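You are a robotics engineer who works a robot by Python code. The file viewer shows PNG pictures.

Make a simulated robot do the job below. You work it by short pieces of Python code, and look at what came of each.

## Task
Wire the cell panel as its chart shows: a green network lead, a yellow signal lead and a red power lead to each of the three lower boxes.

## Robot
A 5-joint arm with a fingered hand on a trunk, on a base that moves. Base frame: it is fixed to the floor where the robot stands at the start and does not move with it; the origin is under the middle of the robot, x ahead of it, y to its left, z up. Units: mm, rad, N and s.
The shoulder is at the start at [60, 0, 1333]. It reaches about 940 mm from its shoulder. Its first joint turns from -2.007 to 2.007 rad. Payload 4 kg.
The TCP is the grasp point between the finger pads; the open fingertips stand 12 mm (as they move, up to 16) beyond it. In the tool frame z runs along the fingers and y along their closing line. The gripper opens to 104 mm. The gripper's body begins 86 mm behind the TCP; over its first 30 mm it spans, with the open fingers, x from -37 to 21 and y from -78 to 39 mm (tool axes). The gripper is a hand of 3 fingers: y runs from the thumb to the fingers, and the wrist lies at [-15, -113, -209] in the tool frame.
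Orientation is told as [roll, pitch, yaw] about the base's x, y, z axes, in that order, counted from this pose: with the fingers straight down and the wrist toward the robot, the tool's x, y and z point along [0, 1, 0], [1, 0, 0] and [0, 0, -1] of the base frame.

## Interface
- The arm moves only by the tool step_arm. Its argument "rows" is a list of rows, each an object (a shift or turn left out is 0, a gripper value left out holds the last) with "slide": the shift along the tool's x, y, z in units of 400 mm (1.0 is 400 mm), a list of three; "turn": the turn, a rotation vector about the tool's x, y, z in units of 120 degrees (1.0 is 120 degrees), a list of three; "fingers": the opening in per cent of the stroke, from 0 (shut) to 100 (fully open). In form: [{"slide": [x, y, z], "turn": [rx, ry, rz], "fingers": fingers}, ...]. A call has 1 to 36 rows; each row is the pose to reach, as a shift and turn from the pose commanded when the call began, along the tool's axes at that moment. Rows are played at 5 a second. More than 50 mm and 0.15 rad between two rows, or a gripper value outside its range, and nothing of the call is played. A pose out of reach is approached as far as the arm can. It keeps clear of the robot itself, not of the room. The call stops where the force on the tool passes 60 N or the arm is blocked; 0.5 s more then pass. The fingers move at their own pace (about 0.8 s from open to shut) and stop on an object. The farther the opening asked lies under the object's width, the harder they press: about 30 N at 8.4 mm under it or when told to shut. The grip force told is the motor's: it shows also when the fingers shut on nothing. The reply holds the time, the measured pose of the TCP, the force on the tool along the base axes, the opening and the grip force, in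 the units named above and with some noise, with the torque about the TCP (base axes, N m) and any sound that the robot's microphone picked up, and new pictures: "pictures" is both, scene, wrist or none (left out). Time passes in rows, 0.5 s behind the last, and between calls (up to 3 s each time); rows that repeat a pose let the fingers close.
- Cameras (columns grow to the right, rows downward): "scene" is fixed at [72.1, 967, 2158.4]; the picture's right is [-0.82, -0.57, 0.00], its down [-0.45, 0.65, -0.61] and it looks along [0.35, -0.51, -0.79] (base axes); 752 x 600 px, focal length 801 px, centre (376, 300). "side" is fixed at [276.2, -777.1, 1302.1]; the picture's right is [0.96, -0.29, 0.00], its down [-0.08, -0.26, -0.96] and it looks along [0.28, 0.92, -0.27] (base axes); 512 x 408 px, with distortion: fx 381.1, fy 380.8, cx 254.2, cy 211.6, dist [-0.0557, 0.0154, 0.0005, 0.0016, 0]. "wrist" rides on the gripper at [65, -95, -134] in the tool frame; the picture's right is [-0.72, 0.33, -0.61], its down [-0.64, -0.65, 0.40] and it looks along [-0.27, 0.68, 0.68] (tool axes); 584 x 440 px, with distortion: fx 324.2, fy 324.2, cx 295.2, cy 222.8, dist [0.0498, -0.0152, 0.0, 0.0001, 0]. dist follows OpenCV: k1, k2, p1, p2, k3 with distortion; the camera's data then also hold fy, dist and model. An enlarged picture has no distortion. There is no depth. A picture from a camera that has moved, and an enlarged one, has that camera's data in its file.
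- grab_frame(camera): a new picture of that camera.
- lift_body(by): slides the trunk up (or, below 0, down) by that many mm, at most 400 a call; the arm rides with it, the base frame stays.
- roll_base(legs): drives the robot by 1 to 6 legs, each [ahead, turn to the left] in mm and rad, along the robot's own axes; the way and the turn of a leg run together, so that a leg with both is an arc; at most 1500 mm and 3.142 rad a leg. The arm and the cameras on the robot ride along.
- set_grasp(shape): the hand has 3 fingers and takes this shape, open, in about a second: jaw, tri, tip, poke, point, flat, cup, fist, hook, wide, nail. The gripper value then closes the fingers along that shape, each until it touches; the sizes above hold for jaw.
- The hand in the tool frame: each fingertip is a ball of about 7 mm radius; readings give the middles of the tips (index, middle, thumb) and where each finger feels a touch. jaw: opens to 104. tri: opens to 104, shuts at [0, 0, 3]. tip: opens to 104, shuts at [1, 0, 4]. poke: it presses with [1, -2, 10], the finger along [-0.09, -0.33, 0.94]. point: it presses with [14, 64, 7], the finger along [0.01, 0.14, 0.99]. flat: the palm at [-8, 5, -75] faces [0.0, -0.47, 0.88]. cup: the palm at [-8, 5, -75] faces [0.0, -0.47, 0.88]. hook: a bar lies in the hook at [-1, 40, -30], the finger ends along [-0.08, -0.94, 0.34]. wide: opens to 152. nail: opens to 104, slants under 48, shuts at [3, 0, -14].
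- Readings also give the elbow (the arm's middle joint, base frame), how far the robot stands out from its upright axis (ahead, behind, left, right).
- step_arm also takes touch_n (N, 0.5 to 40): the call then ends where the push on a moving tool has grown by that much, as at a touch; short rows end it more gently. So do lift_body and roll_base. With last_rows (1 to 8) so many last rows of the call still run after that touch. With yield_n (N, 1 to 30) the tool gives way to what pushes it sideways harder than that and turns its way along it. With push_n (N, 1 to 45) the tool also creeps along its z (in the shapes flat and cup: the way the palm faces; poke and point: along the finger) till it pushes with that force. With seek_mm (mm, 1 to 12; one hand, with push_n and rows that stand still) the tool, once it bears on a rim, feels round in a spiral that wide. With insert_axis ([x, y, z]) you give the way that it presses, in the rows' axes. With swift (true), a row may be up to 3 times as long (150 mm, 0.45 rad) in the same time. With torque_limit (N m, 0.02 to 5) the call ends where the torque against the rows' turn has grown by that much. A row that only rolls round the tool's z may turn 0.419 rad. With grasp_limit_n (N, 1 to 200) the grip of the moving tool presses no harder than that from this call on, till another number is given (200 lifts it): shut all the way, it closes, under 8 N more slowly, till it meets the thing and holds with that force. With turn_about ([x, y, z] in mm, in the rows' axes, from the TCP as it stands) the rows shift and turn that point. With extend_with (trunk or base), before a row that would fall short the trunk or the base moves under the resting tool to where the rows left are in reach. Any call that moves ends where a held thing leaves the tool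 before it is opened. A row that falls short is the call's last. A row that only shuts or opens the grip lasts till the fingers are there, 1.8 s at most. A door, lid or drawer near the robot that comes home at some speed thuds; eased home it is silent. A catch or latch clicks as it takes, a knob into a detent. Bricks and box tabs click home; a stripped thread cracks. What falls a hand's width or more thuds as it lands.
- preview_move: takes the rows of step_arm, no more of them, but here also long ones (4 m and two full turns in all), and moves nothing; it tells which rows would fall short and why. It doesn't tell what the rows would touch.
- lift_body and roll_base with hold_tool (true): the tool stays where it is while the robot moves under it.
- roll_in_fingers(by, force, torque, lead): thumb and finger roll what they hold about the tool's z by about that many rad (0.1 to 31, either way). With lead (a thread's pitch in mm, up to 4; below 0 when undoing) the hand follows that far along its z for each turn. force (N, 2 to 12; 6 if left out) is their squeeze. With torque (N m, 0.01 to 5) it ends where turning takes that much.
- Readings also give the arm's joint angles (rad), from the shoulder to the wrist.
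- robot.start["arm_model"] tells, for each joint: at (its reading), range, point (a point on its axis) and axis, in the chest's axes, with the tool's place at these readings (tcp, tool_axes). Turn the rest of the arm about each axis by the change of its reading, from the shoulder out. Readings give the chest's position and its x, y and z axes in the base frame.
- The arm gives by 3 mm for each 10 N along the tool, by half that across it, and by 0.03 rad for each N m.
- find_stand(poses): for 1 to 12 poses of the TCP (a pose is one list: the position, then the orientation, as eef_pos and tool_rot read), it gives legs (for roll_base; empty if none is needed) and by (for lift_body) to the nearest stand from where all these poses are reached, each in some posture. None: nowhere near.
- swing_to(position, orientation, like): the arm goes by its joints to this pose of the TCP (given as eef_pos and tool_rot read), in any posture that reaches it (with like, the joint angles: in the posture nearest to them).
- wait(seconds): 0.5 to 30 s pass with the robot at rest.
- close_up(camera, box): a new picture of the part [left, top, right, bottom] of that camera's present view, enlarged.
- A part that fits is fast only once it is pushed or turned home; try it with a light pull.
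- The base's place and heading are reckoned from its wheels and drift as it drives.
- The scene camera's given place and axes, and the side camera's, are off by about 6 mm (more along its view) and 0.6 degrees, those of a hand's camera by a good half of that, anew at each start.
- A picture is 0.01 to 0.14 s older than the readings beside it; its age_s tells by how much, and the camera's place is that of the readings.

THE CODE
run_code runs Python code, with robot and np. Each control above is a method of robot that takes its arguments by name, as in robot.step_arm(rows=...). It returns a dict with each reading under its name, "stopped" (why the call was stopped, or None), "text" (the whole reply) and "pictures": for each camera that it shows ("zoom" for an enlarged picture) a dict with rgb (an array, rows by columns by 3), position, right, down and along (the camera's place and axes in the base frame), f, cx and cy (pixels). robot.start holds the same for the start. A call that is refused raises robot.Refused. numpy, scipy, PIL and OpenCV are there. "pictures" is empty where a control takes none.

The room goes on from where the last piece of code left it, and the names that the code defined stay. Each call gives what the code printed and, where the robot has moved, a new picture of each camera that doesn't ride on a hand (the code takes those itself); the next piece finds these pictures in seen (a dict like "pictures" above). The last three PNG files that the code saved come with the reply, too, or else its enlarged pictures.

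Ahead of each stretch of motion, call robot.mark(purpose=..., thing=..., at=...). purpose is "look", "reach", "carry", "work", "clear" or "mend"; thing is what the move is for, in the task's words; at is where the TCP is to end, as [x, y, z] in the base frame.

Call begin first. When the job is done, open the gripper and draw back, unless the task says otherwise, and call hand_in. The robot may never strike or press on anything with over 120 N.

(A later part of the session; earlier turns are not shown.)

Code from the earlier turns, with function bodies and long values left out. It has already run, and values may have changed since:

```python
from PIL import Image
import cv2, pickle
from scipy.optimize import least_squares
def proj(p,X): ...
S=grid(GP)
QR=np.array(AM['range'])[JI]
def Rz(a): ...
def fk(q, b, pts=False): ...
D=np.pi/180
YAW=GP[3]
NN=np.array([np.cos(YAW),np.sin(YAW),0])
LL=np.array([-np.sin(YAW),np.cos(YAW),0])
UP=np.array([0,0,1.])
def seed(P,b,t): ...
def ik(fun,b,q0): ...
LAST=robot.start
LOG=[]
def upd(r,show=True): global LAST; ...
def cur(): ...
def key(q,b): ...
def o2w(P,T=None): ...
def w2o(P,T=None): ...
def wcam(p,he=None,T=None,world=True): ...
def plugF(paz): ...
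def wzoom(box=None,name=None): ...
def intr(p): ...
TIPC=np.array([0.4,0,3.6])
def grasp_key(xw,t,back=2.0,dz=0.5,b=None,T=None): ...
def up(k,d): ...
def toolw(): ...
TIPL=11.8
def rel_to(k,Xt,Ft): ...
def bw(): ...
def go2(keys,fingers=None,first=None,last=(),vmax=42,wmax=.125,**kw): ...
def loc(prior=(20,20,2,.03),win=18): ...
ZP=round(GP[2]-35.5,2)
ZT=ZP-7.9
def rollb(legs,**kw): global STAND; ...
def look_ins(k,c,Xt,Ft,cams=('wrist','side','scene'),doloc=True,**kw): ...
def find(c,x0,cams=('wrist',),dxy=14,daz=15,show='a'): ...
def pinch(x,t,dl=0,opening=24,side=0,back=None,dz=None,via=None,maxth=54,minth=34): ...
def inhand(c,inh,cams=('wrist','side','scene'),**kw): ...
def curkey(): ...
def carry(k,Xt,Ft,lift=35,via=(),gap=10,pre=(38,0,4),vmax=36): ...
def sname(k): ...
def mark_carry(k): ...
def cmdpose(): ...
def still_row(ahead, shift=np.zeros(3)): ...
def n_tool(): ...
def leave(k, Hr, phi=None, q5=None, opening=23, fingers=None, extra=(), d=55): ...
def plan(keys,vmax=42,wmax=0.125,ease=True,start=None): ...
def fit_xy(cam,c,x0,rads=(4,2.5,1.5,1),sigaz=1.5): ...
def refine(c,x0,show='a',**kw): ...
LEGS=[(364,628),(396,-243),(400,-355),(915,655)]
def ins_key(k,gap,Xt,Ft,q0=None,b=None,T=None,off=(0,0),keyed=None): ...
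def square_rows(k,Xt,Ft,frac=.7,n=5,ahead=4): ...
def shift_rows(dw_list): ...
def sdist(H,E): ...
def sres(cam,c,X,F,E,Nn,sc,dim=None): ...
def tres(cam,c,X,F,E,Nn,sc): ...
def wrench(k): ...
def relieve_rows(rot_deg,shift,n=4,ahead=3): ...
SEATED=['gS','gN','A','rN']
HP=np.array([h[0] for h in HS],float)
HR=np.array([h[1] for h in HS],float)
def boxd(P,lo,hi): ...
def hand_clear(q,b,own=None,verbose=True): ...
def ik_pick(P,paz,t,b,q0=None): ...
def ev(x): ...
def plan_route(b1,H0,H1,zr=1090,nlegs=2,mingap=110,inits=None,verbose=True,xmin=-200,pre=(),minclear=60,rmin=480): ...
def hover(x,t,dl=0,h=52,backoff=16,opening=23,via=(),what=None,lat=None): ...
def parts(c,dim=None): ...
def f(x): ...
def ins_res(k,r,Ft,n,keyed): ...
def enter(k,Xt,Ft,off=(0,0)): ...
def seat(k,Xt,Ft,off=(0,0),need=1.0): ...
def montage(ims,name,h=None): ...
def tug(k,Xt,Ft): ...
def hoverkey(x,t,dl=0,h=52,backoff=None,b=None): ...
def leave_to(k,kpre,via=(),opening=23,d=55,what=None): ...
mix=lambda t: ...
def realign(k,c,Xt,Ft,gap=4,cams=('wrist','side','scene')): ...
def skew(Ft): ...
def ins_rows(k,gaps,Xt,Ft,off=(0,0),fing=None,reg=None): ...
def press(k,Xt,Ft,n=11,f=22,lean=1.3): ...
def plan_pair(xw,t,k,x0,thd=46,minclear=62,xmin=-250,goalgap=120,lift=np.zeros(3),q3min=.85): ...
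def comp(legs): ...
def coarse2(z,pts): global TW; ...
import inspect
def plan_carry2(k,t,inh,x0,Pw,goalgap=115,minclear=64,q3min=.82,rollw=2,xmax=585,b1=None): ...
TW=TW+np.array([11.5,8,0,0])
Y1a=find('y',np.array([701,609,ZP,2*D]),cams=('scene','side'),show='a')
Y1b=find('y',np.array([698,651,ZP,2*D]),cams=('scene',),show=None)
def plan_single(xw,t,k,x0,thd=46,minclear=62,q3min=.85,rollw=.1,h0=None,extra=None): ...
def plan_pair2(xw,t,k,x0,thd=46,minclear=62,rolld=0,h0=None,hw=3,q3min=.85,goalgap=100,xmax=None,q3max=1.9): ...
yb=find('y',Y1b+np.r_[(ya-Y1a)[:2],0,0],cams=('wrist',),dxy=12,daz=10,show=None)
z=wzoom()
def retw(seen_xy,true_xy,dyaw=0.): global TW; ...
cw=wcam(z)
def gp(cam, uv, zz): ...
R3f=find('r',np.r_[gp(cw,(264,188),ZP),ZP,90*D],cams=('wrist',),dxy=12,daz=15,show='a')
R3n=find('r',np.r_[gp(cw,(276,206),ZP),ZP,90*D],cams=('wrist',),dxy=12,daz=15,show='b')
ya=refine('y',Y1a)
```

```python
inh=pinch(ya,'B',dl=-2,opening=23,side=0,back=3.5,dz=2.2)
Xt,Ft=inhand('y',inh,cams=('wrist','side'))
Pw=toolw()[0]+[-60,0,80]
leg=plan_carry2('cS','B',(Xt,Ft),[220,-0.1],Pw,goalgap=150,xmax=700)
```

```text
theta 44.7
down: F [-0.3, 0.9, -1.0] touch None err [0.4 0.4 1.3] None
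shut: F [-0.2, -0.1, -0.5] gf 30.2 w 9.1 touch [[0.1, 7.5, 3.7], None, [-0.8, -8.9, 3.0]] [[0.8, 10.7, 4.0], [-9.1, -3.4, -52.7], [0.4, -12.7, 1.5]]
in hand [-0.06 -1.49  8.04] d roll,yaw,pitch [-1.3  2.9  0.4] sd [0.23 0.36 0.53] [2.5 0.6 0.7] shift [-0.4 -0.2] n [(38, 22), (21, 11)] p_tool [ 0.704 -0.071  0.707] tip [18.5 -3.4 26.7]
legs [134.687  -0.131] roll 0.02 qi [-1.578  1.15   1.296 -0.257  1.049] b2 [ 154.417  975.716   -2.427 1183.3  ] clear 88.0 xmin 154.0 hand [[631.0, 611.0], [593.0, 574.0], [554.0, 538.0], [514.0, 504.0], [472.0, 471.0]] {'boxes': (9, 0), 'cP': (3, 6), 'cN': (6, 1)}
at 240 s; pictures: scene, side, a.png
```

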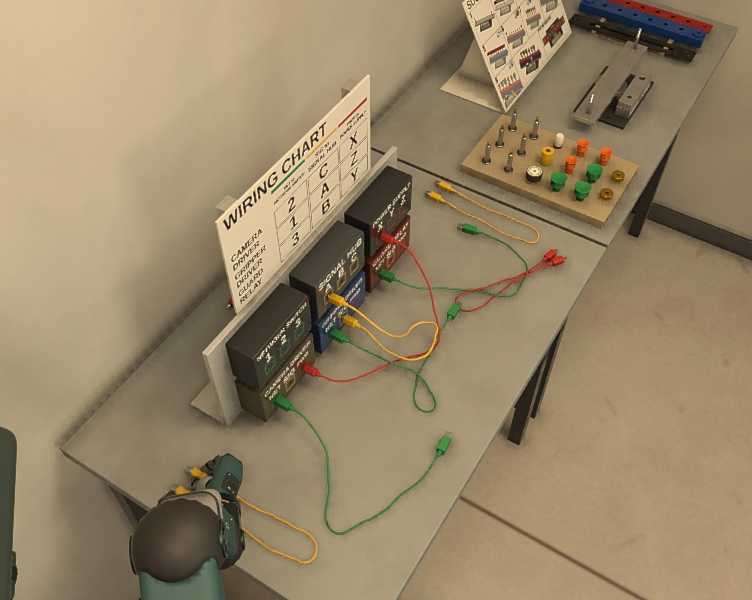

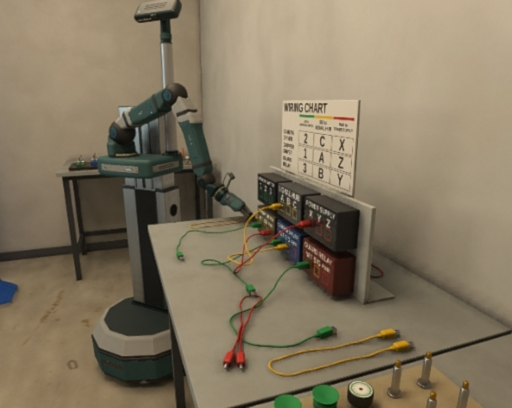

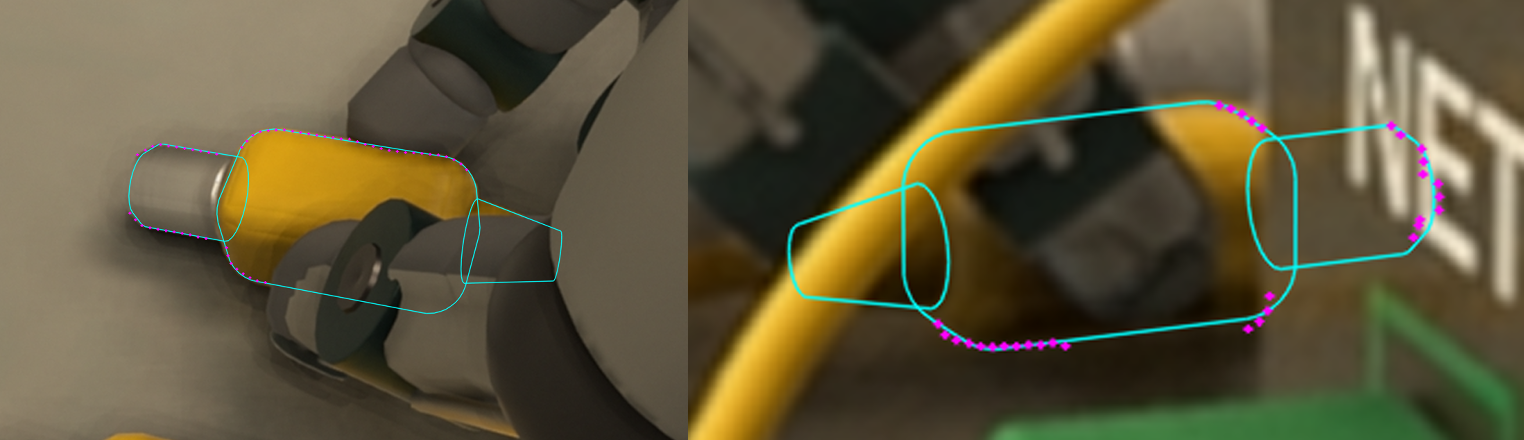

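```python
mark_carry('cS')
k0=curkey()
r=go2([up(k0,[-8,0,35]),up(k0,[-50,0,85])],vmax=36,grasp_limit_n=12)
assert not r['stopped']
r=rollb([[148,-0.10]])
if not r['stopped']:
    loc(prior=(12,12,2,.02),win=16); print(bw(),toolw()[0])
    Xt,Ft=inhand('y',(Xt,Ft),cams=('wrist','side'))
    ki,qi,e,ro=ins_key('cS',-11,Xt,Ft); print(qi,e,ro/D,hand_clear(qi,bw()))
```

```text
t 241.1 stop None P [617.5, 656.9, 950.8] rot [0.775, 0.003, -1.512] F [-0.6, -0.2, 0.2] M [0.0, -0.01, 0.0] w 11.1 gf 11.7
    ['touch: [[1.4, 6.7, 4.3], -, [0.5, -9.0, 3.4]]', "joints allow a turn about the tool's z of: [0.0, 0.0]", 'stops so far: 3']
t 242.5 stop None P [475.1, 505.5, 949.5] rot [0.774, 0.005, -1.609] F [0.3, 0.3, -0.5] M [-0.02, 0.01, 0.0] w 11.3 gf 12.0
    ['touch: [[0.7, 6.6, 4.9], -, [0.9, -8.4, 3.2]]', 'stops so far: 3']
planned [ 146.449  964.615   -2.396 1183.3  ] got [ 146.225  962.173   -2.393 1184.4  ] err [-0.224 -2.442  0.003  1.1  ]
locate: shift [ 0.13  -0.769  1.128 -0.003] sockets [['1', '2', '3', 'cS'], [], ['cS'], []] rms 0.36 T [-16.158  -1.739   0.687  -0.065]
[ 147.641  962.424   -2.397 1184.4  ] [490.932 471.664 950.187]
in hand [ 1.3  -1.29  8.91] d roll,yaw,pitch [ 2.6 -3.5 -2.5] sd [0.22 0.36 0.53] [2.4 0.5 0.5] shift [ 0.1 -0.1] n [(38, 29), (42, 16)] p_tool [ 0.736 -0.01   0.677] tip [20.7 -1.6 26.8]
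[-1.565  1.136  1.33  -0.283  0.975] 2.2737367544323206e-13 0.15305052257111368 {'boxes': (11, 0), 'cP': (3, 6), 'cN': (5, 1)}
at 243 s; pictures: scene, side, a.png
```

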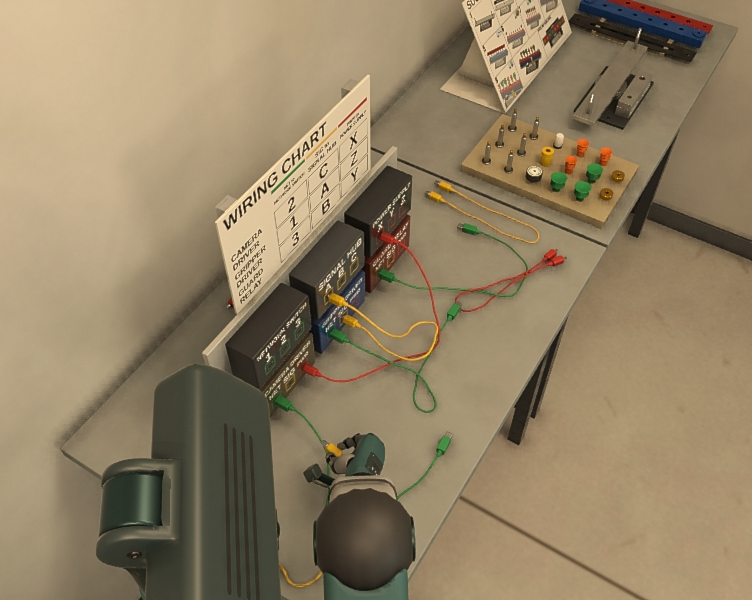

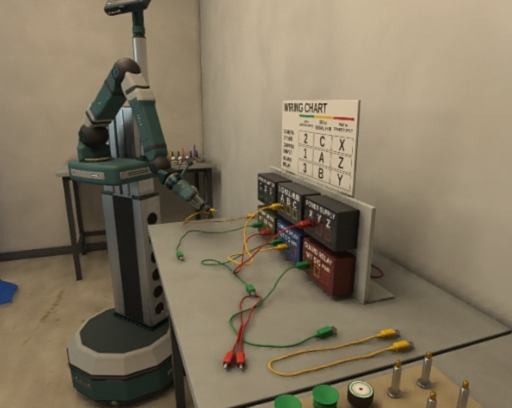

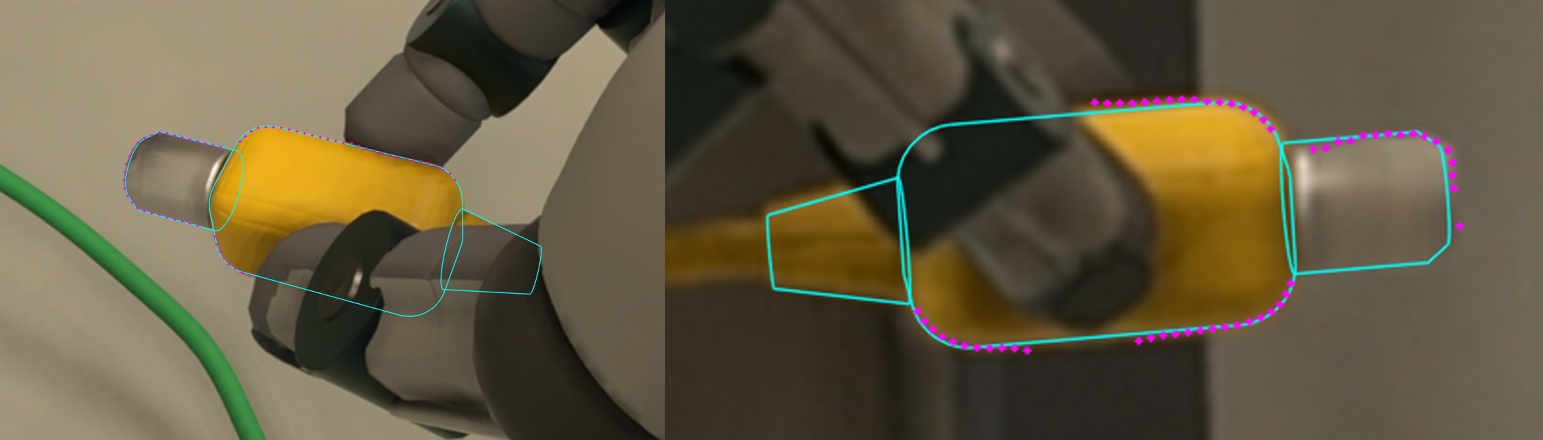

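```python
r=carry('cS',Xt,Ft,lift=0,gap=12,pre=(55,0,22))
Xt,Ft=look_ins('cS','y',Xt,Ft,cams=('wrist','side','scene'))
print('skew',skew(Ft)); z=wzoom(); Image.fromarray(z['rgb']).save('w.png')
```

```text
q [-1.542  1.107  1.425 -0.391  0.934] e 0.0 0.0 roll -3.0
t 244.7 stop None P [612.8, 425.8, 897.7] rot [0.744, -0.077, -1.486] F [0.2, 0.5, -0.3] M [0.03, -0.03, 0.02] w 11.7 gf 12.0
    ['touch: [[1.1, 7.0, 4.6], -, [1.6, -8.9, 2.2]]', "joints allow a turn about the tool's z of: [0.0, 0.0]", 'stops so far: 3']
locate: shift [ 1.178  1.374 -0.355  0.   ] sockets [['1', '2', '3'], [], ['cS'], []] rms 1.64 T [-14.777  -0.61    0.332  -0.065]
in hand [ 0.77 -1.25  8.72] d roll,yaw,pitch [-0.2  0.6  0.5] sd [0.23 0.35 0.52] [1.9 0.5 0.5] shift [ 0.1  0.  -0.3 -0. ] n [(38, 11), (30, 21), (20, 19)] p_tool [ 0.731 -0.022  0.683] tip [20.1 -1.8 26.7]
tip vs cS: depth -10.1 left 2.0 up -2.3 | yaw -0.4 pitch up -0.5 roll -3.3
skew 0.9812344194220628
at 245 s; pictures: scene, side, a.png, w.png
```

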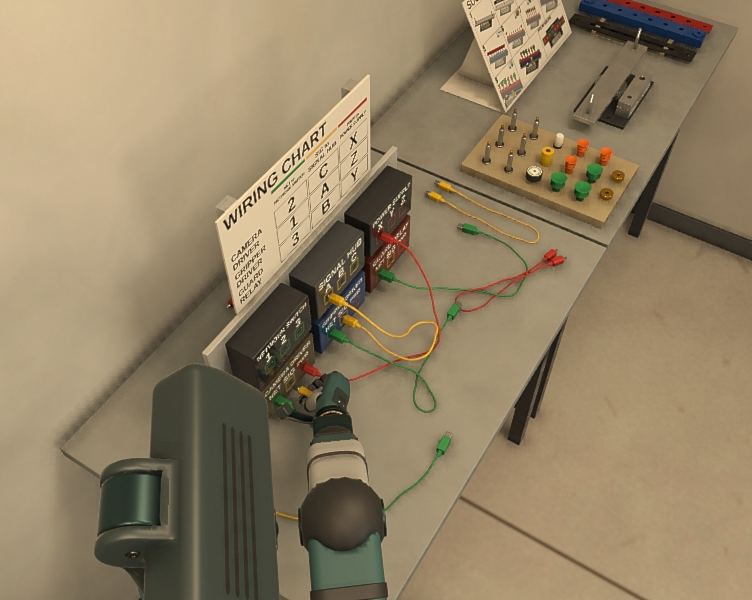

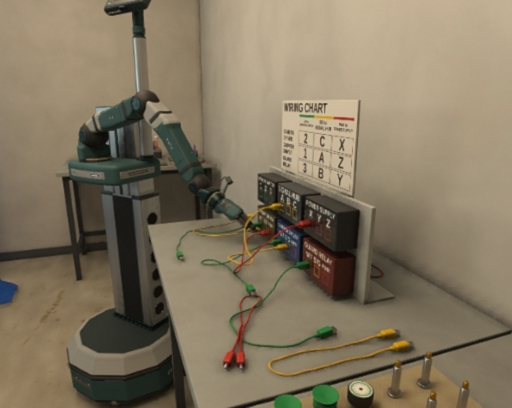

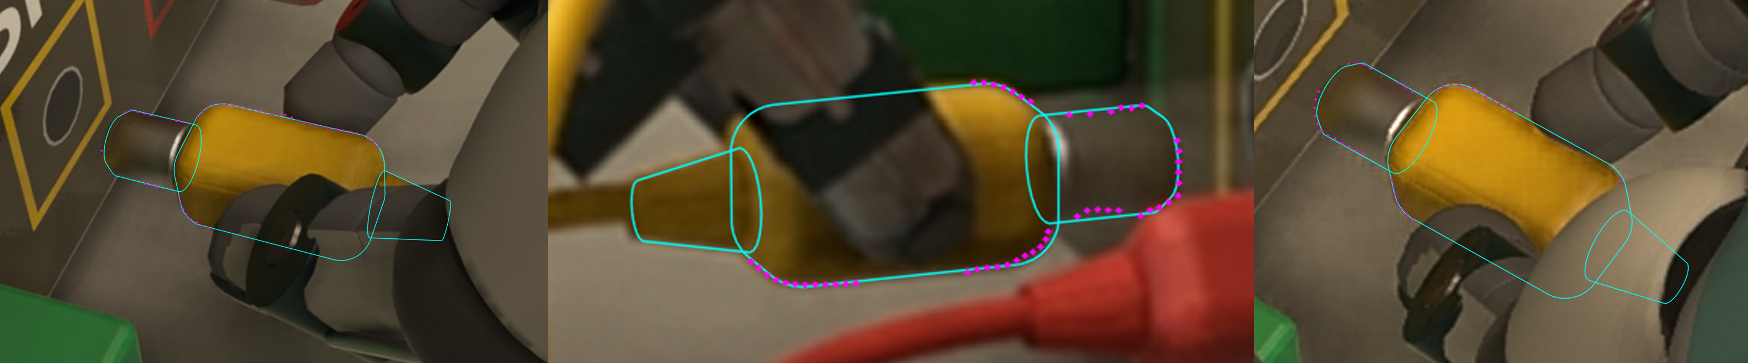

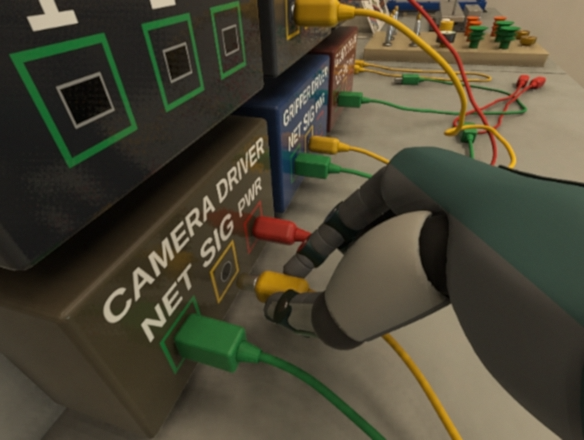

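```python
res=seat('cS',Xt,Ft); print(res,SEATED)
```

```text
tip vs cS: depth -10.1 left 2.0 up -2.3 | yaw -0.4 pitch up -0.5 roll -3.3
enter: stop False F [-2.2, -0.3, 0.1] gf 12.1 []
tip vs cS: depth 2.2 left -1.2 up 2.9 | yaw -0.7 pitch up 0.2 roll -1.5
press: stop None gf 29.8 w 9.2 []
wrench at socket: F [-20.3  -2.5   2.2] M [ 0.014 -0.098 -0.118]
tip vs cS: depth 10.4 left -1.5 up 3.9 | yaw -0.6 pitch up 0.3 roll -0.9
NO SNAP
False ['gS', 'gN', 'A', 'rN', 'cP', 'X', 'cN']
at 249 s; pictures: scene, side
```

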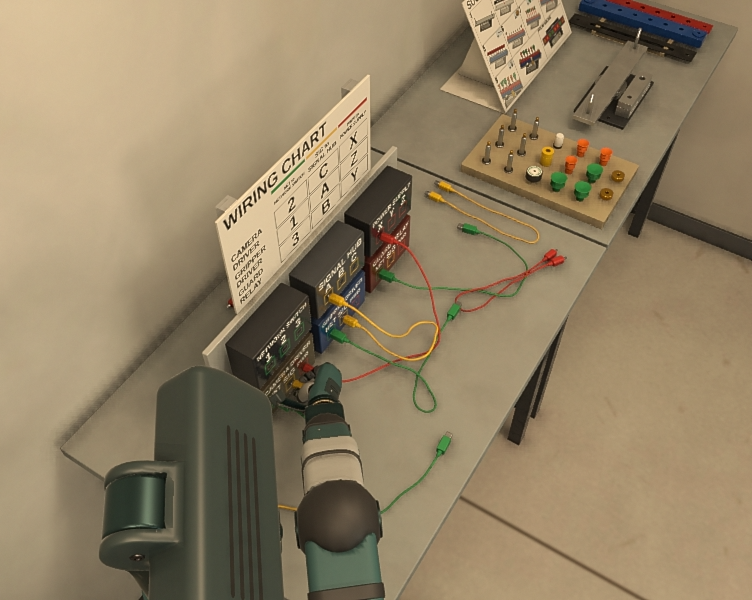

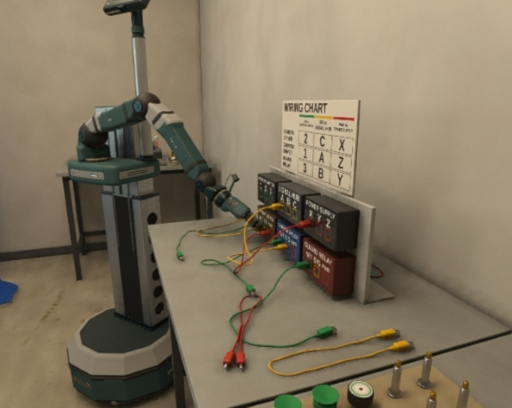

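```python
Xt2,Ft2=look_ins('cS','y',Xt,Ft,cams=('wrist','side','scene'),doloc=False,usetip=False,sig=(3,1.5,3,6,8,10))
print(LAST['force'],LAST['touch'],LAST['fingertips'])
print(LOG[-1]['text'])
```

```text
in hand [-4.28  0.22  6.54] d roll,yaw,pitch [-5.1  6.1  4. ] sd [0.28 0.4  0.55] [2.7 1.1 1.3] shift [ 0.5 -0.1 -1.1 -0.1] n [(41, 0), (21, 0), (16, 0)] p_tool [ 0.674 -0.125  0.728] tip [13.5 -3.1 25.8]
tip vs cS: depth 5.0 left -0.2 up 0.1 | yaw 5.3 pitch up -4.0 roll -5.8
[-19.9, -4.8, 2.2] [[0.0, 7.6, 2.9], None, [-5.0, -6.4, 2.6]] [[0.8, 10.7, 4.0], [-8.9, -3.3, -58.4], [-6.5, -11.3, 0.7]]
clock: 248.9
eef_pos: [633.5, 424.4, 903.4]
tool_rot: [0.758, -0.035, -1.49]
force: [-19.9, -4.8, 2.2]
mean force: [-18.19, -5.21, 1.79]
moment: [-0.01, 0.04, -0.14]
grip_width: 9.2
grasp_force: 29.8
shape: tip
fingertips: [[0.8, 10.7, 4.0], [-8.9, -3.3, -58.4], [-6.5, -11.3, 0.7]]
touch: [[0.0, 7.6, 2.9], -, [-5.0, -6.4, 2.6]]
joint angles: [-1.564, 1.133, 0.0, 1.332, 0.0, -0.298, 0.974]
elbow: [293.3, 704.8, 1294.5]
joints allow a turn about the tool's z of: [0.0, 0.0]
trunk travel left (down, up): [-696.0, 294.0]
robot x, y, heading: [97.9, 971.0, -2.333]
stands out: [286.0, 286.0, 789.0, 326.0]
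chest position: [97.5, 972.1, 1183.1]
chest axes: [[-0.6895, -0.7243, -0.0016], [0.7243, -0.6895, 0.001], [-0.0018, -0.0005, 1.0]]
stops so far: 3
at 249 s; pictures: a.png
```

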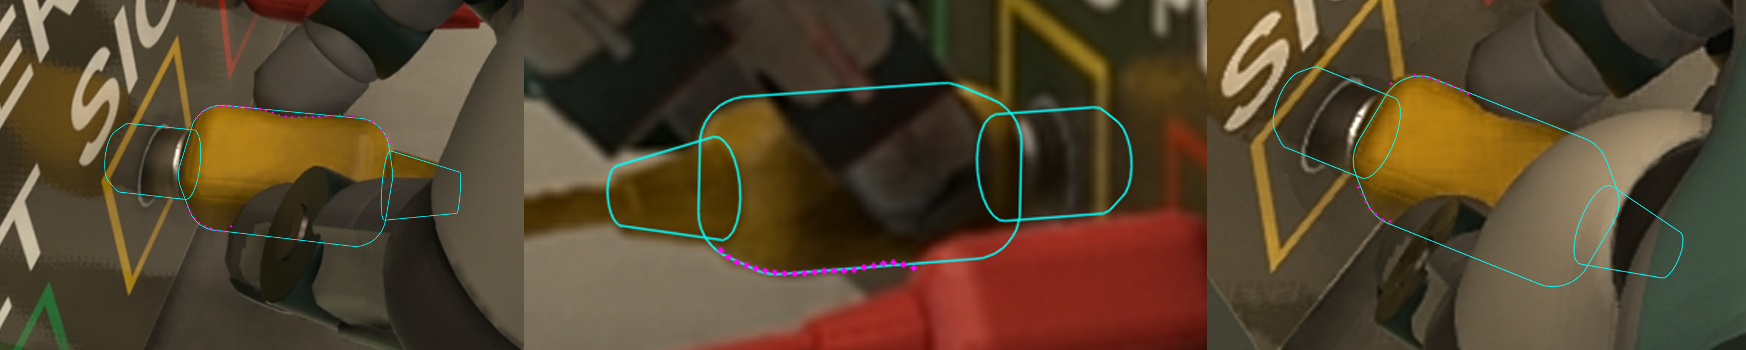

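```python
def press2(k,Xt,Ft,left,upp,n=11,f=23,ramp=4):
    sh=Rz(-TW[3])@(LL*left+UP*upp)
    rows=[still_row(8,sh*min(1,(i+1)/ramp)) for i in range(ramp)]; rows+=[rows[-1]]*(n-ramp)
    r=upd(robot.step_arm(rows=rows,push_n=f,insert_axis=n_tool(),grasp_limit_n=200),False)
    snap='snap' in r['text'] or 'click' in r['text']
    print('press: stop',r['stopped'],'gf',r['grasp_force'],'w',r['grip_width'],[l for l in r['text'].split('\n') if l.startswith(('heard','out of'))]); wrench(k); return snap,rel_to(k,Xt,Ft)
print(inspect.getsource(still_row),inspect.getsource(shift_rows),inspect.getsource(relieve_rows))
snap,v=press2('cS',Xt2,Ft2,3.6,-2.8)
if snap: f,v=tug('cS',Xt2,Ft2); SEATED.append('cS')
Xt3,Ft3=look_ins('cS','y',Xt2,Ft2,cams=('wrist','side','scene'),doloc=False,usetip=False,sig=(3,1.5,3,6,8,10))
```

```text
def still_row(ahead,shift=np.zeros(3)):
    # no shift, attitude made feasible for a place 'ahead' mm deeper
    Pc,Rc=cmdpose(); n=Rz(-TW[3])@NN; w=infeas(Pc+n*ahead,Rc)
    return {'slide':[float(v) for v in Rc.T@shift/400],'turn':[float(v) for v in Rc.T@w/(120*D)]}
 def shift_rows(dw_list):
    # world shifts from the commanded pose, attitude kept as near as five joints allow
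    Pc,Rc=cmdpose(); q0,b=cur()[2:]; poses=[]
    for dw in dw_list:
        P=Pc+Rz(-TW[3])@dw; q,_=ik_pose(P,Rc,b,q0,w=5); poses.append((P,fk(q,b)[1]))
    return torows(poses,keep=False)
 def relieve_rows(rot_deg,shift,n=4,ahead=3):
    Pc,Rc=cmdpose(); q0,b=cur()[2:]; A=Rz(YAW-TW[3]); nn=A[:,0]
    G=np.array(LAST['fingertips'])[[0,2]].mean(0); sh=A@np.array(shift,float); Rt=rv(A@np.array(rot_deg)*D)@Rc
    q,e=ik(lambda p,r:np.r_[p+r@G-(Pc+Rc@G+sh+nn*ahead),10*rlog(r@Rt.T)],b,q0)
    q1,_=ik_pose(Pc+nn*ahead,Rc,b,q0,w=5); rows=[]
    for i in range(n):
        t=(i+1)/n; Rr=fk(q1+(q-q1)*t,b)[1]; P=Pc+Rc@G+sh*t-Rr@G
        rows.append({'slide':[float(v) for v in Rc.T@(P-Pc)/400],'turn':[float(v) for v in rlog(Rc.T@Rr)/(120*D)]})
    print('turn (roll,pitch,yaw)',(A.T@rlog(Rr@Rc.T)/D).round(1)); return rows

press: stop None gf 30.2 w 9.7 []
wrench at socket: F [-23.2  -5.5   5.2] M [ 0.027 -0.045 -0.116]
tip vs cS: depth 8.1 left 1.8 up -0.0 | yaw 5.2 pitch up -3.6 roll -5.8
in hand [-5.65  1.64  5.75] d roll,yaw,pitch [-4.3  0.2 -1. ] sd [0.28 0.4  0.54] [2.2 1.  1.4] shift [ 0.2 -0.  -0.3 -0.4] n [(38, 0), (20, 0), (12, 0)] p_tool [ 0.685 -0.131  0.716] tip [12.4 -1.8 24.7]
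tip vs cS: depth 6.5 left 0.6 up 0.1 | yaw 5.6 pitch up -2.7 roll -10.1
at 251 s; pictures: scene, side, a.png
```

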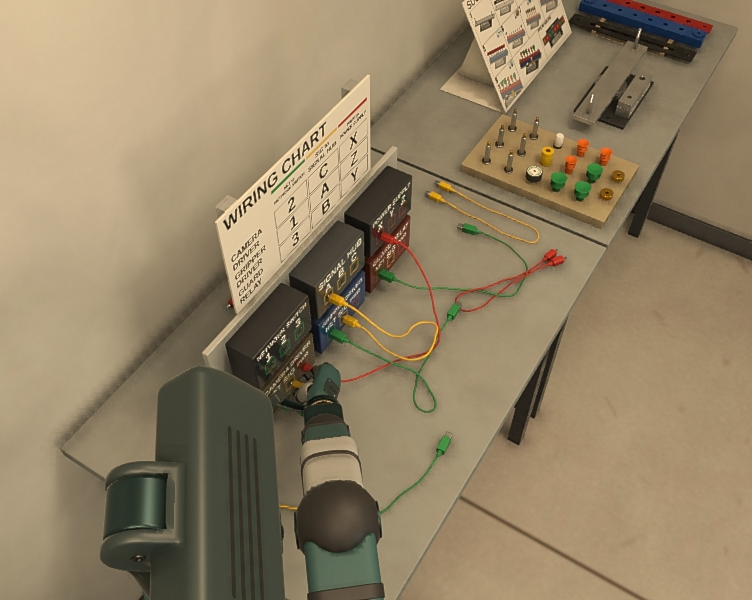

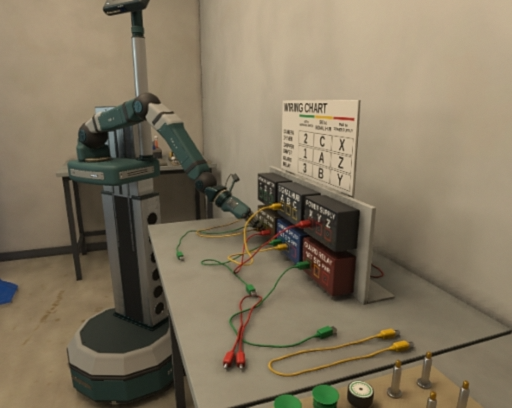

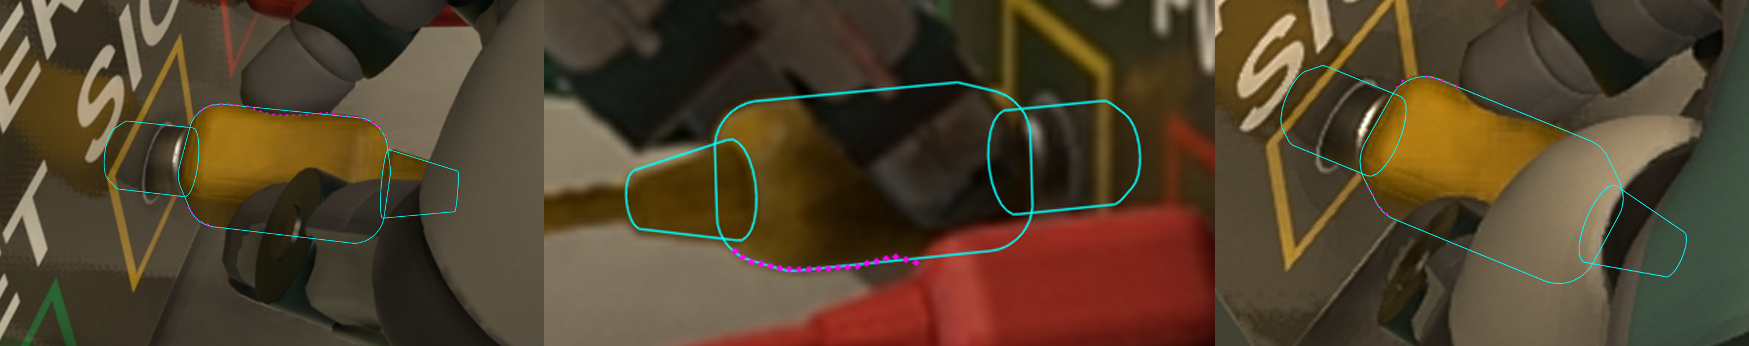

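```python
print(TIPC,TIPL)
def unload_open(k,Xt,Ft,opening=21,back=4,hi=1.2,side=0):
    Pw,Rw=toolw(); X=Pw+Rw@Xt; tipd=(X+Rw@Ft[:,0]*(14.6+TIPL)-S[k])@NN
    Xc=S[k]+NN*(tipd-14.6-TIPL)          # where the plug's middle is once it stands straight
    robot.mark(purpose='mend',thing=f'cocked plug in the {sname(k)}: pinch it anew',at=[float(v) for v in w2o(Xc)])
    Pc,Rc=cmdpose(); Pm=cur()[0]; dv=Rz(TW[3])@(Pm-Pc); un=dv-NN*0.0+NN*(-1.5)
    tgt=Xc-back*NN+hi*UP+side*LL-Rw@TIPC; tot=tgt-o2w(Pc)
    print('dv',dv@Rz(YAW),'tot',tot@Rz(YAW))
    rows=shift_rows([un*.6,un,un,un+(tot-un)*.5,tot,tot])
    for r_ in rows[2:]: r_['fingers']=float(opening)
    r=upd(robot.step_arm(rows=rows),False); print(r['stopped'],r['force'],r['grip_width'],r.get('touch'),[l for l in r['text'].split('\n') if l.startswith(('heard','out of'))])
    Pw,Rw=toolw(); return Rw.T@(Xc-Pw),Rw.T@Rz(YAW)
inh=unload_open('cS',Xt3,Ft3); print(inh[0])
def fit_free(k,c,inh,cams=('wrist','side','scene')):
    ft=LAST['fingertips']; LAST['fingertips']=[list(inh[0]),ft[1],list(inh[0])]
    try: return look_ins(k,c,*inh,cams=cams,doloc=False,usetip=False,sig=(2,2,2,6,6,12))
    finally: LAST['fingertips']=ft
Xt,Ft=fit_free('cS','y',inh)
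print('pinch point vs plug (ahead,left,up)',Ft.T@(np.array(LAST['fingertips'])[[0,2]].mean(0)-Xt),LAST['fingertips'])
```

```text
[0.4 0.  3.6] 11.8
dv [-10.865  -3.668   3.827] tot [-17.962  -3.44   -1.963]
None [0.3, 0.4, 0.0] 22.9 None []
[3.268 0.328 7.401]
in hand [2.96 1.67 5.86] d roll,yaw,pitch [-6.1  1.9  1.1] sd [0.28 0.51 0.63] [2.5 2.6 1.2] shift [ 0.3 -0.3 -1.2 -0.2] n [(20, 0), (15, 0), (19, 0)] p_tool [ 0.712 -0.067  0.699] tip [21.7 -0.1 24.3]
tip vs cS: depth 5.2 left -0.4 up 0.4 | yaw 1.8 pitch up -1.2 roll -6.1
pinch point vs plug (ahead,left,up) [-3.302  2.753  0.072] [[0.8, 18.1, 4.1], [-7.9, -4.1, -48.4], [0.0, -19.8, 2.9]]
at 254 s; pictures: scene, side, a.png
```

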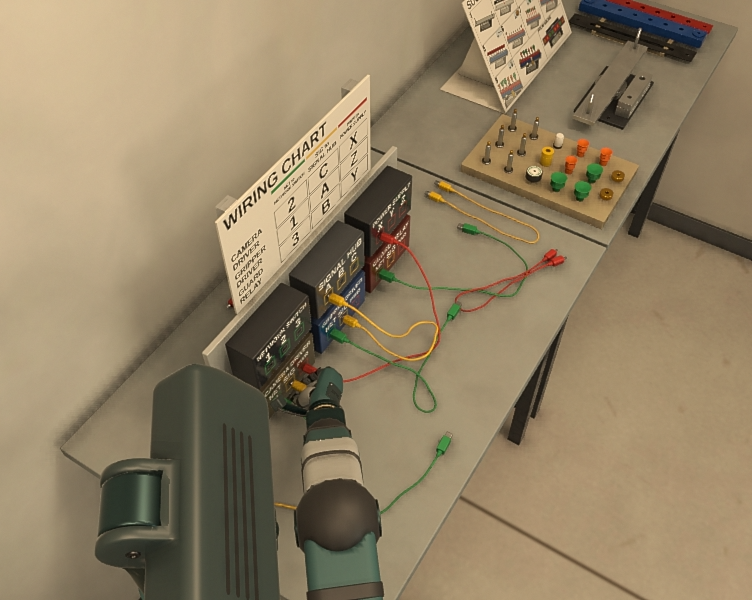

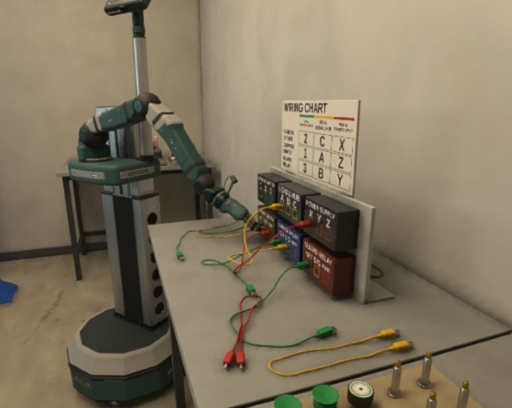

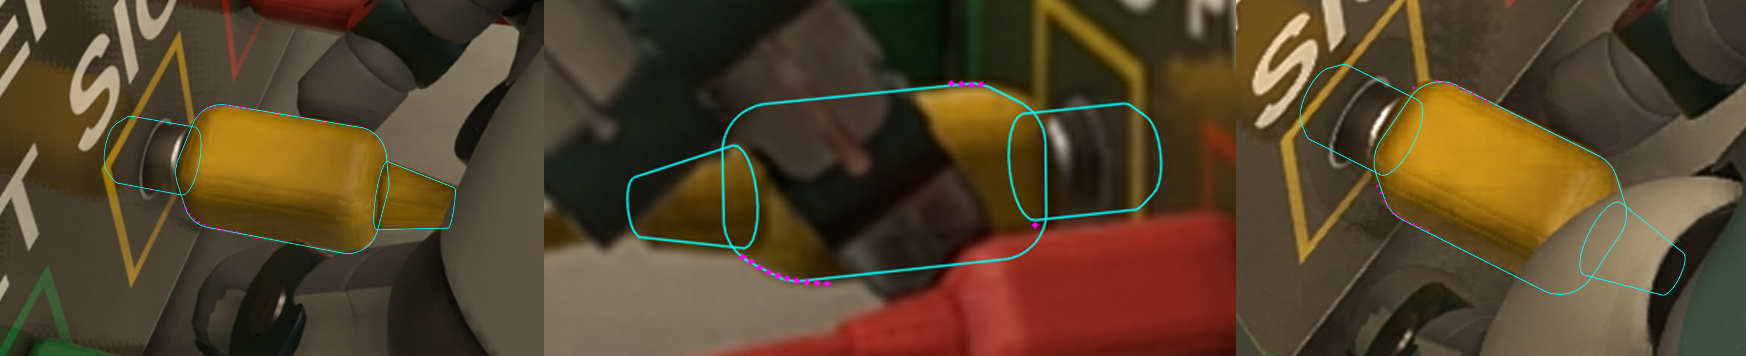

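```python
rows=shift_rows([-0.9*LL]); rows[0]['fingers']=0.
r=upd(robot.step_arm(rows=rows+[rows[0]]*3,grasp_limit_n=200),False); print(r['force'],r['grasp_force'],r['touch'],r['fingertips'])
Xt,Ft=look_ins('cS','y',Xt+[0,-.9,0],Ft,doloc=False,usetip=False,sig=(2,1.5,2,6,6,12)); wrench('cS')
```

```text
[0.0, 1.2, -0.3] 30.2 [[-0.3, 8.7, 4.1], None, [1.1, -8.3, 2.3]] [[1.4, 12.0, 4.0], [-8.8, -4.2, -51.6], [0.5, -12.4, 1.9]]
in hand [ 2.95 -0.46  5.33] d roll,yaw,pitch [-0.5  1.  -0.3] sd [0.26 0.39 0.54] [2.4 0.8 1. ] shift [ 0.  -0.1 -1.2 -0.1] n [(40, 0), (15, 0), (37, 0)] p_tool [ 0.714 -0.084  0.695] tip [21.8 -2.7 23.7]
tip vs cS: depth 5.4 left -0.2 up 0.8 | yaw 2.7 pitch up -1.0 roll -6.6
wrench at socket: F [ 0.1  1.2 -0.3] M [-0.033 -0.005 -0.035]
at 255 s; pictures: scene, side, a.png
```

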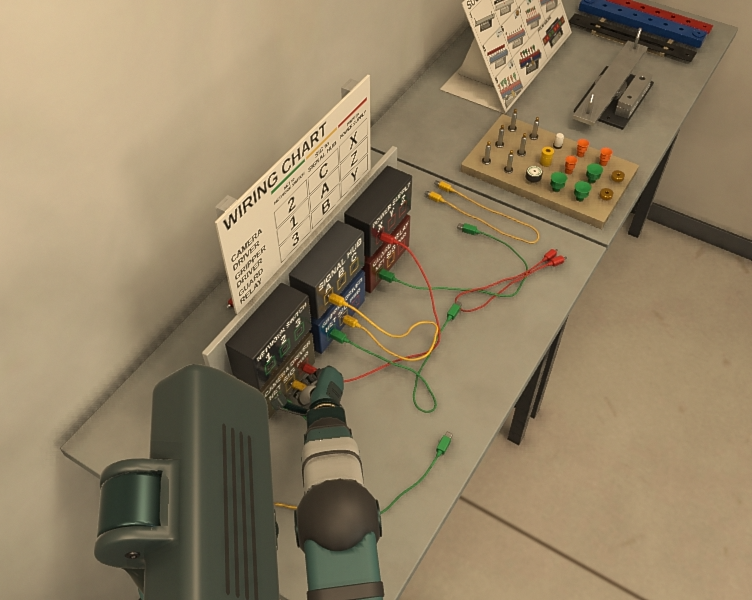

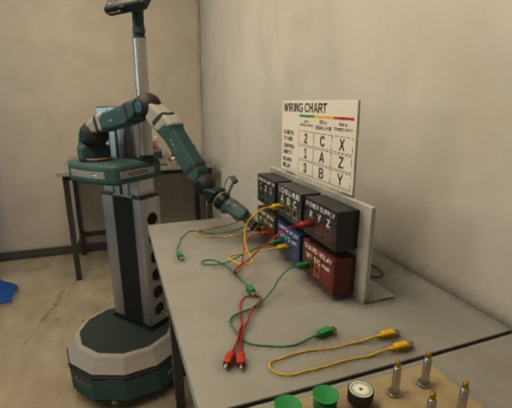

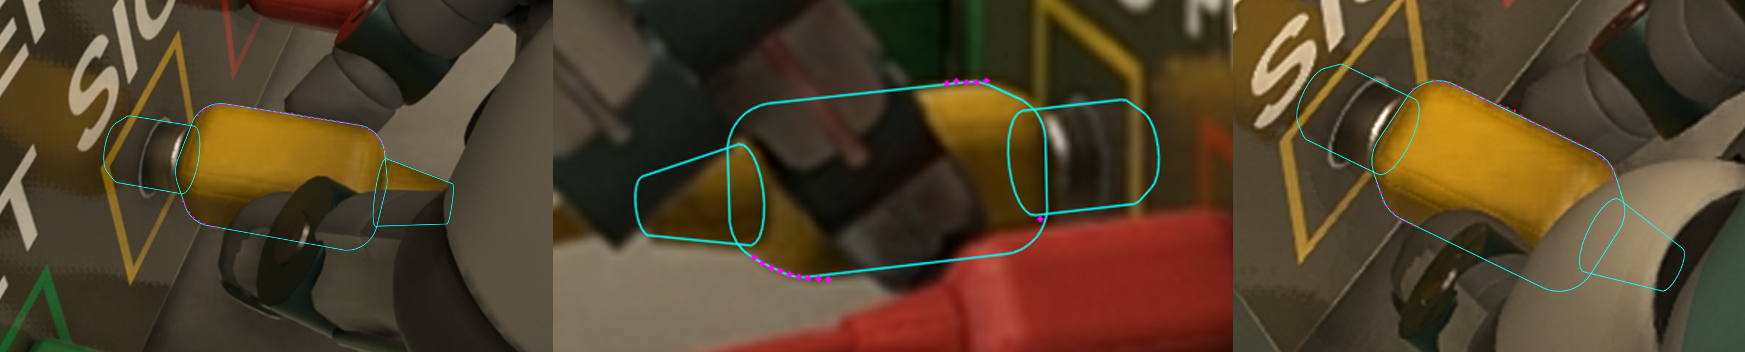

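```python
robot.mark(purpose='work',thing='press the yellow signal plug home in the camera driver SIG socket and check it with a light pull',at=[float(v) for v in w2o(S['cS']-18*NN)])
snap,v=press2('cS',Xt,Ft,3.2,-0.6,f=24,ramp=2)
if snap: f,v=tug('cS',Xt,Ft); SEATED.append('cS')
Xt3,Ft3=look_ins('cS','y',Xt,Ft,doloc=False,usetip=False,sig=(3,1.5,3,6,8,10))
```

```text
press: stop None gf 30.1 w 10.3 ["out of reach, approached as far as the arm can: row 10 (row 10: the arm can't take that pose from this posture; short by 0.0 mm and 0.0 rad)", 'heard: snap']
wrench at socket: F [-20.9   0.    1.9] M [ 0.006  0.007 -0.186]
tip vs cS: depth 14.9 left 1.1 up 2.5 | yaw 3.4 pitch up -0.9 roll -6.1
tug: pull 5.6 F [5.7, -0.5, 0.9] stop None ['mean force: [4.56, -0.65, 0.58]']
tip vs cS: depth 10.3 left 1.7 up 1.3 | yaw 3.1 pitch up -0.9 roll -6.8
in hand [1.77 0.34 5.28] d roll,yaw,pitch [ 0.8 -2.3 -1.3] sd [0.27 0.41 0.55] [2.3 0.8 1.1] shift [ 0.6  0.1 -1.7 -0.2] n [(40, 0), (14, 0), (35, 0)] p_tool [ 0.733 -0.046  0.679] tip [21.1 -0.9 23.2]
tip vs cS: depth 9.4 left -0.1 up 1.3 | yaw 0.9 pitch up 0.6 roll -5.9
at 258 s; pictures: scene, side, a.png
```

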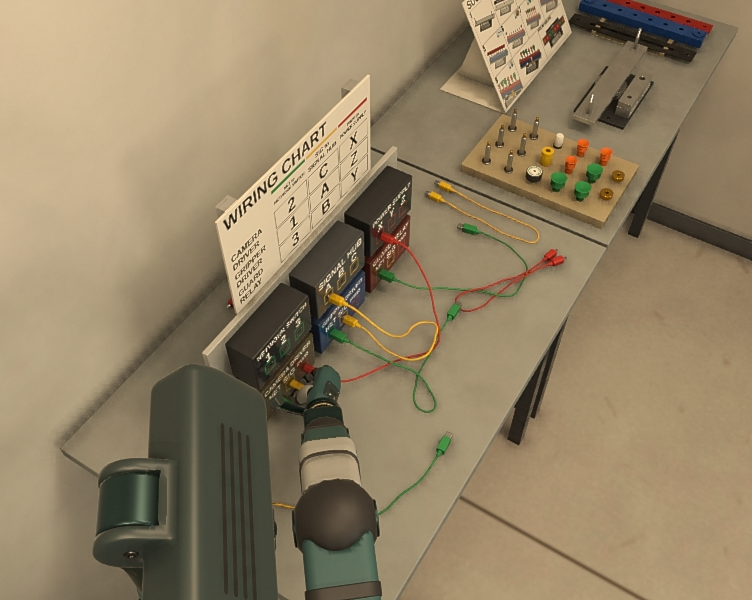

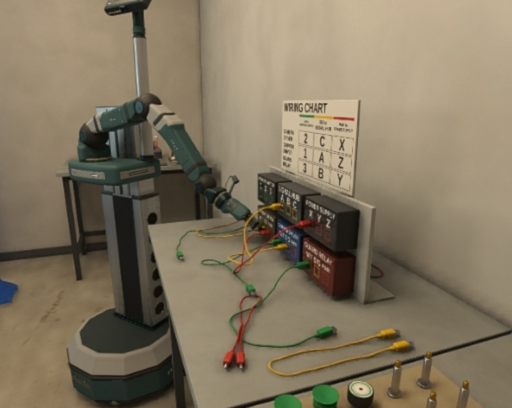

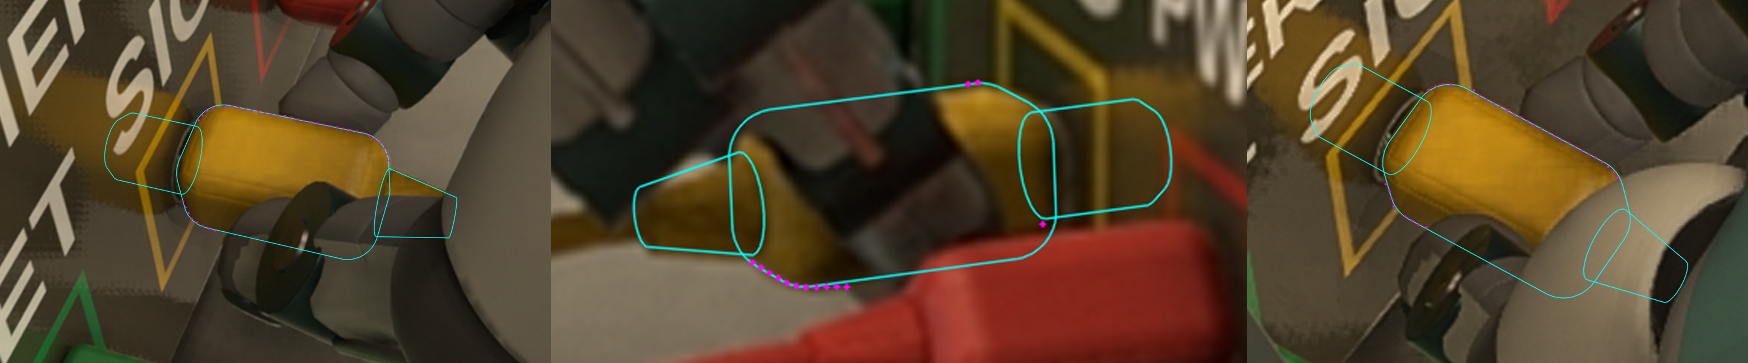

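```python
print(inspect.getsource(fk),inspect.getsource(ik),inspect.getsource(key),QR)
def arm_pts(q,b):
    Pt,Rt,J=fk(q,b,True); P=Pt+HP@Rt.T; R_=HR
    fa=np.array([J[3]+(J[2]-J[3])*t for t in(.15,.3,.45,.6,.8,1)]); return np.r_[P,fa],np.r_[R_,[48]*6],Pt,Rt
def back_clear(q,b):
    P,R_,Pt,Rt=arm_pts(q,b); L=(P-S['gS'])@Rz(YAW); out={}
    out['table']=(P[:,2]-ZT-R_)[[1,2,3,4]+list(range(6,len(P)))]
    out['plate']=boxd(L,np.array([60,-300,-45]),np.array([80,300,186]))-R_
    out['foot']=boxd(L,np.array([60,-300,-45]),np.array([152,300,-33]))-R_
    out['chart']=boxd(L,np.array([60,-212,120]),np.array([108,215,420]))-R_
    out['wall']=298-L[:,0]-R_
    return {k:float(v.min()) for k,v in out.items()}
for p in [(809,512.6,858),(737,499,1080),(947,618,850),(966,179,850),R3f[:3],R3n[:3]]: print((np.array(p)-S['gS'])@Rz(YAW))
def plan_back(xw,b0,fix=False,hd=-2.8,cz=1183):
    p=plugF(xw[3]); l=np.array([-p[1],p[0],0]); C=xw[:3]+[0,0,2.2]
    def mk(x): return (b0 if fix else np.r_[x[5:7],x[7],cz])
    def f(x):
        q=x[:5]; b=mk(x); Pt,Rt=fk(q,b); y=Rt[:,1]; cl=back_clear(q,b)
        r=np.r_[(Pt+Rt@TIPC-C)*2,(y@p)*10,y[2]*40,max(0,35-cl['plate'])/5,max(0,35-cl['chart'])/5,max(0,28-cl['wall'])/5,max(0,10-cl['foot'])/3,max(0,3-cl['table']),max(0,.75-q[2])*30,max(0,abs(q[0])-1.8)*40]
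        if not fix:
            Lb=(np.r_[b[:2],0]-S['gS'])@Rz(YAW)
            r=np.r_[r,max(0,Lb[0]-(298-286-60))/3,max(0,(462+286+60)-Lb[1])/3,(b[2]-hd)*4]
        return r
    x0=np.r_[seed(C,b0,'A')[:4],-.7,b0[:3]]
    s=least_squares(f,x0,x_scale=[.1]*5+[50,50,.1],max_nfev=200); q=s.x[:5]; b=mk(s.x); Pt,Rt=fk(q,b)
    print('b',b,'q',q,'mismatch',round(np.arcsin(Rt[:,1]@p)/D,1),'tilt',round(np.arcsin(Rt[2,1])/D,1),'finger pitch',round(np.arcsin(-Rt[2,2])/D),{k:round(v) for k,v in back_clear(q,b).items()},'err',np.linalg.norm(Pt+Rt@TIPC-C).round(2))
    return q,b
print([(np.r_[l,0]-S['gS'])@Rz(YAW) for l in LEGS])
for xw in(R3f,R3n):
    for hd in(-2.8,-2.3):
        plan_back(xw,np.array([600,1020,hd,1183.]),hd=hd)
```

```text
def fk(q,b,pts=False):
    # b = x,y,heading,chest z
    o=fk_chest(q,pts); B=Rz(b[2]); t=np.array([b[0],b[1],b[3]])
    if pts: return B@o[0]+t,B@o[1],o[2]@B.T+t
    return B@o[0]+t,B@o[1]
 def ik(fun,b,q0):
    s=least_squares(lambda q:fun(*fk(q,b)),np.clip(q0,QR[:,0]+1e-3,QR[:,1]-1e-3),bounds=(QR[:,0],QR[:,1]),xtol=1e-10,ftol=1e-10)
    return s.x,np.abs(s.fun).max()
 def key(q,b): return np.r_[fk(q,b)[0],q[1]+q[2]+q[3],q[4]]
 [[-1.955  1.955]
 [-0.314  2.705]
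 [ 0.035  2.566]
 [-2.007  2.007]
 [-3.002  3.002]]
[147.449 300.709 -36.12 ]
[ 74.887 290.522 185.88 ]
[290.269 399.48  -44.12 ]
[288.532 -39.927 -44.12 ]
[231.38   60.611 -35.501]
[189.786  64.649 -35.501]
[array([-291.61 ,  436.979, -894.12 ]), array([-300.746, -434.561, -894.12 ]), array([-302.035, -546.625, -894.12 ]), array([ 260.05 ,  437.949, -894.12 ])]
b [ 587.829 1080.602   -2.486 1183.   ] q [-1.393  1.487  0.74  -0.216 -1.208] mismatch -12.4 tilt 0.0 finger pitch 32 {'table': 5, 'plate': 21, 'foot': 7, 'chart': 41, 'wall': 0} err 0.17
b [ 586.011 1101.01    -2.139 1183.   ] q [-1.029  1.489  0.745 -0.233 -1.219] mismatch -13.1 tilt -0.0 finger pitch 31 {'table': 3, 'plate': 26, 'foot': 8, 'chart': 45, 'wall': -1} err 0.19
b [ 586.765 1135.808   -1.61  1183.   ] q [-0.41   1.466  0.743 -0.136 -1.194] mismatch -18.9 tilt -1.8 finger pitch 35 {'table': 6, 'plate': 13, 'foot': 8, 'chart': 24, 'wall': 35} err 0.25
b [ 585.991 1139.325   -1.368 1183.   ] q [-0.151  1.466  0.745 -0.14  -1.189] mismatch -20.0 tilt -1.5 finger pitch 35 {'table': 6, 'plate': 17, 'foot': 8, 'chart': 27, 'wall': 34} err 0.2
at 258 s; pictures: none, as the robot has not moved
```

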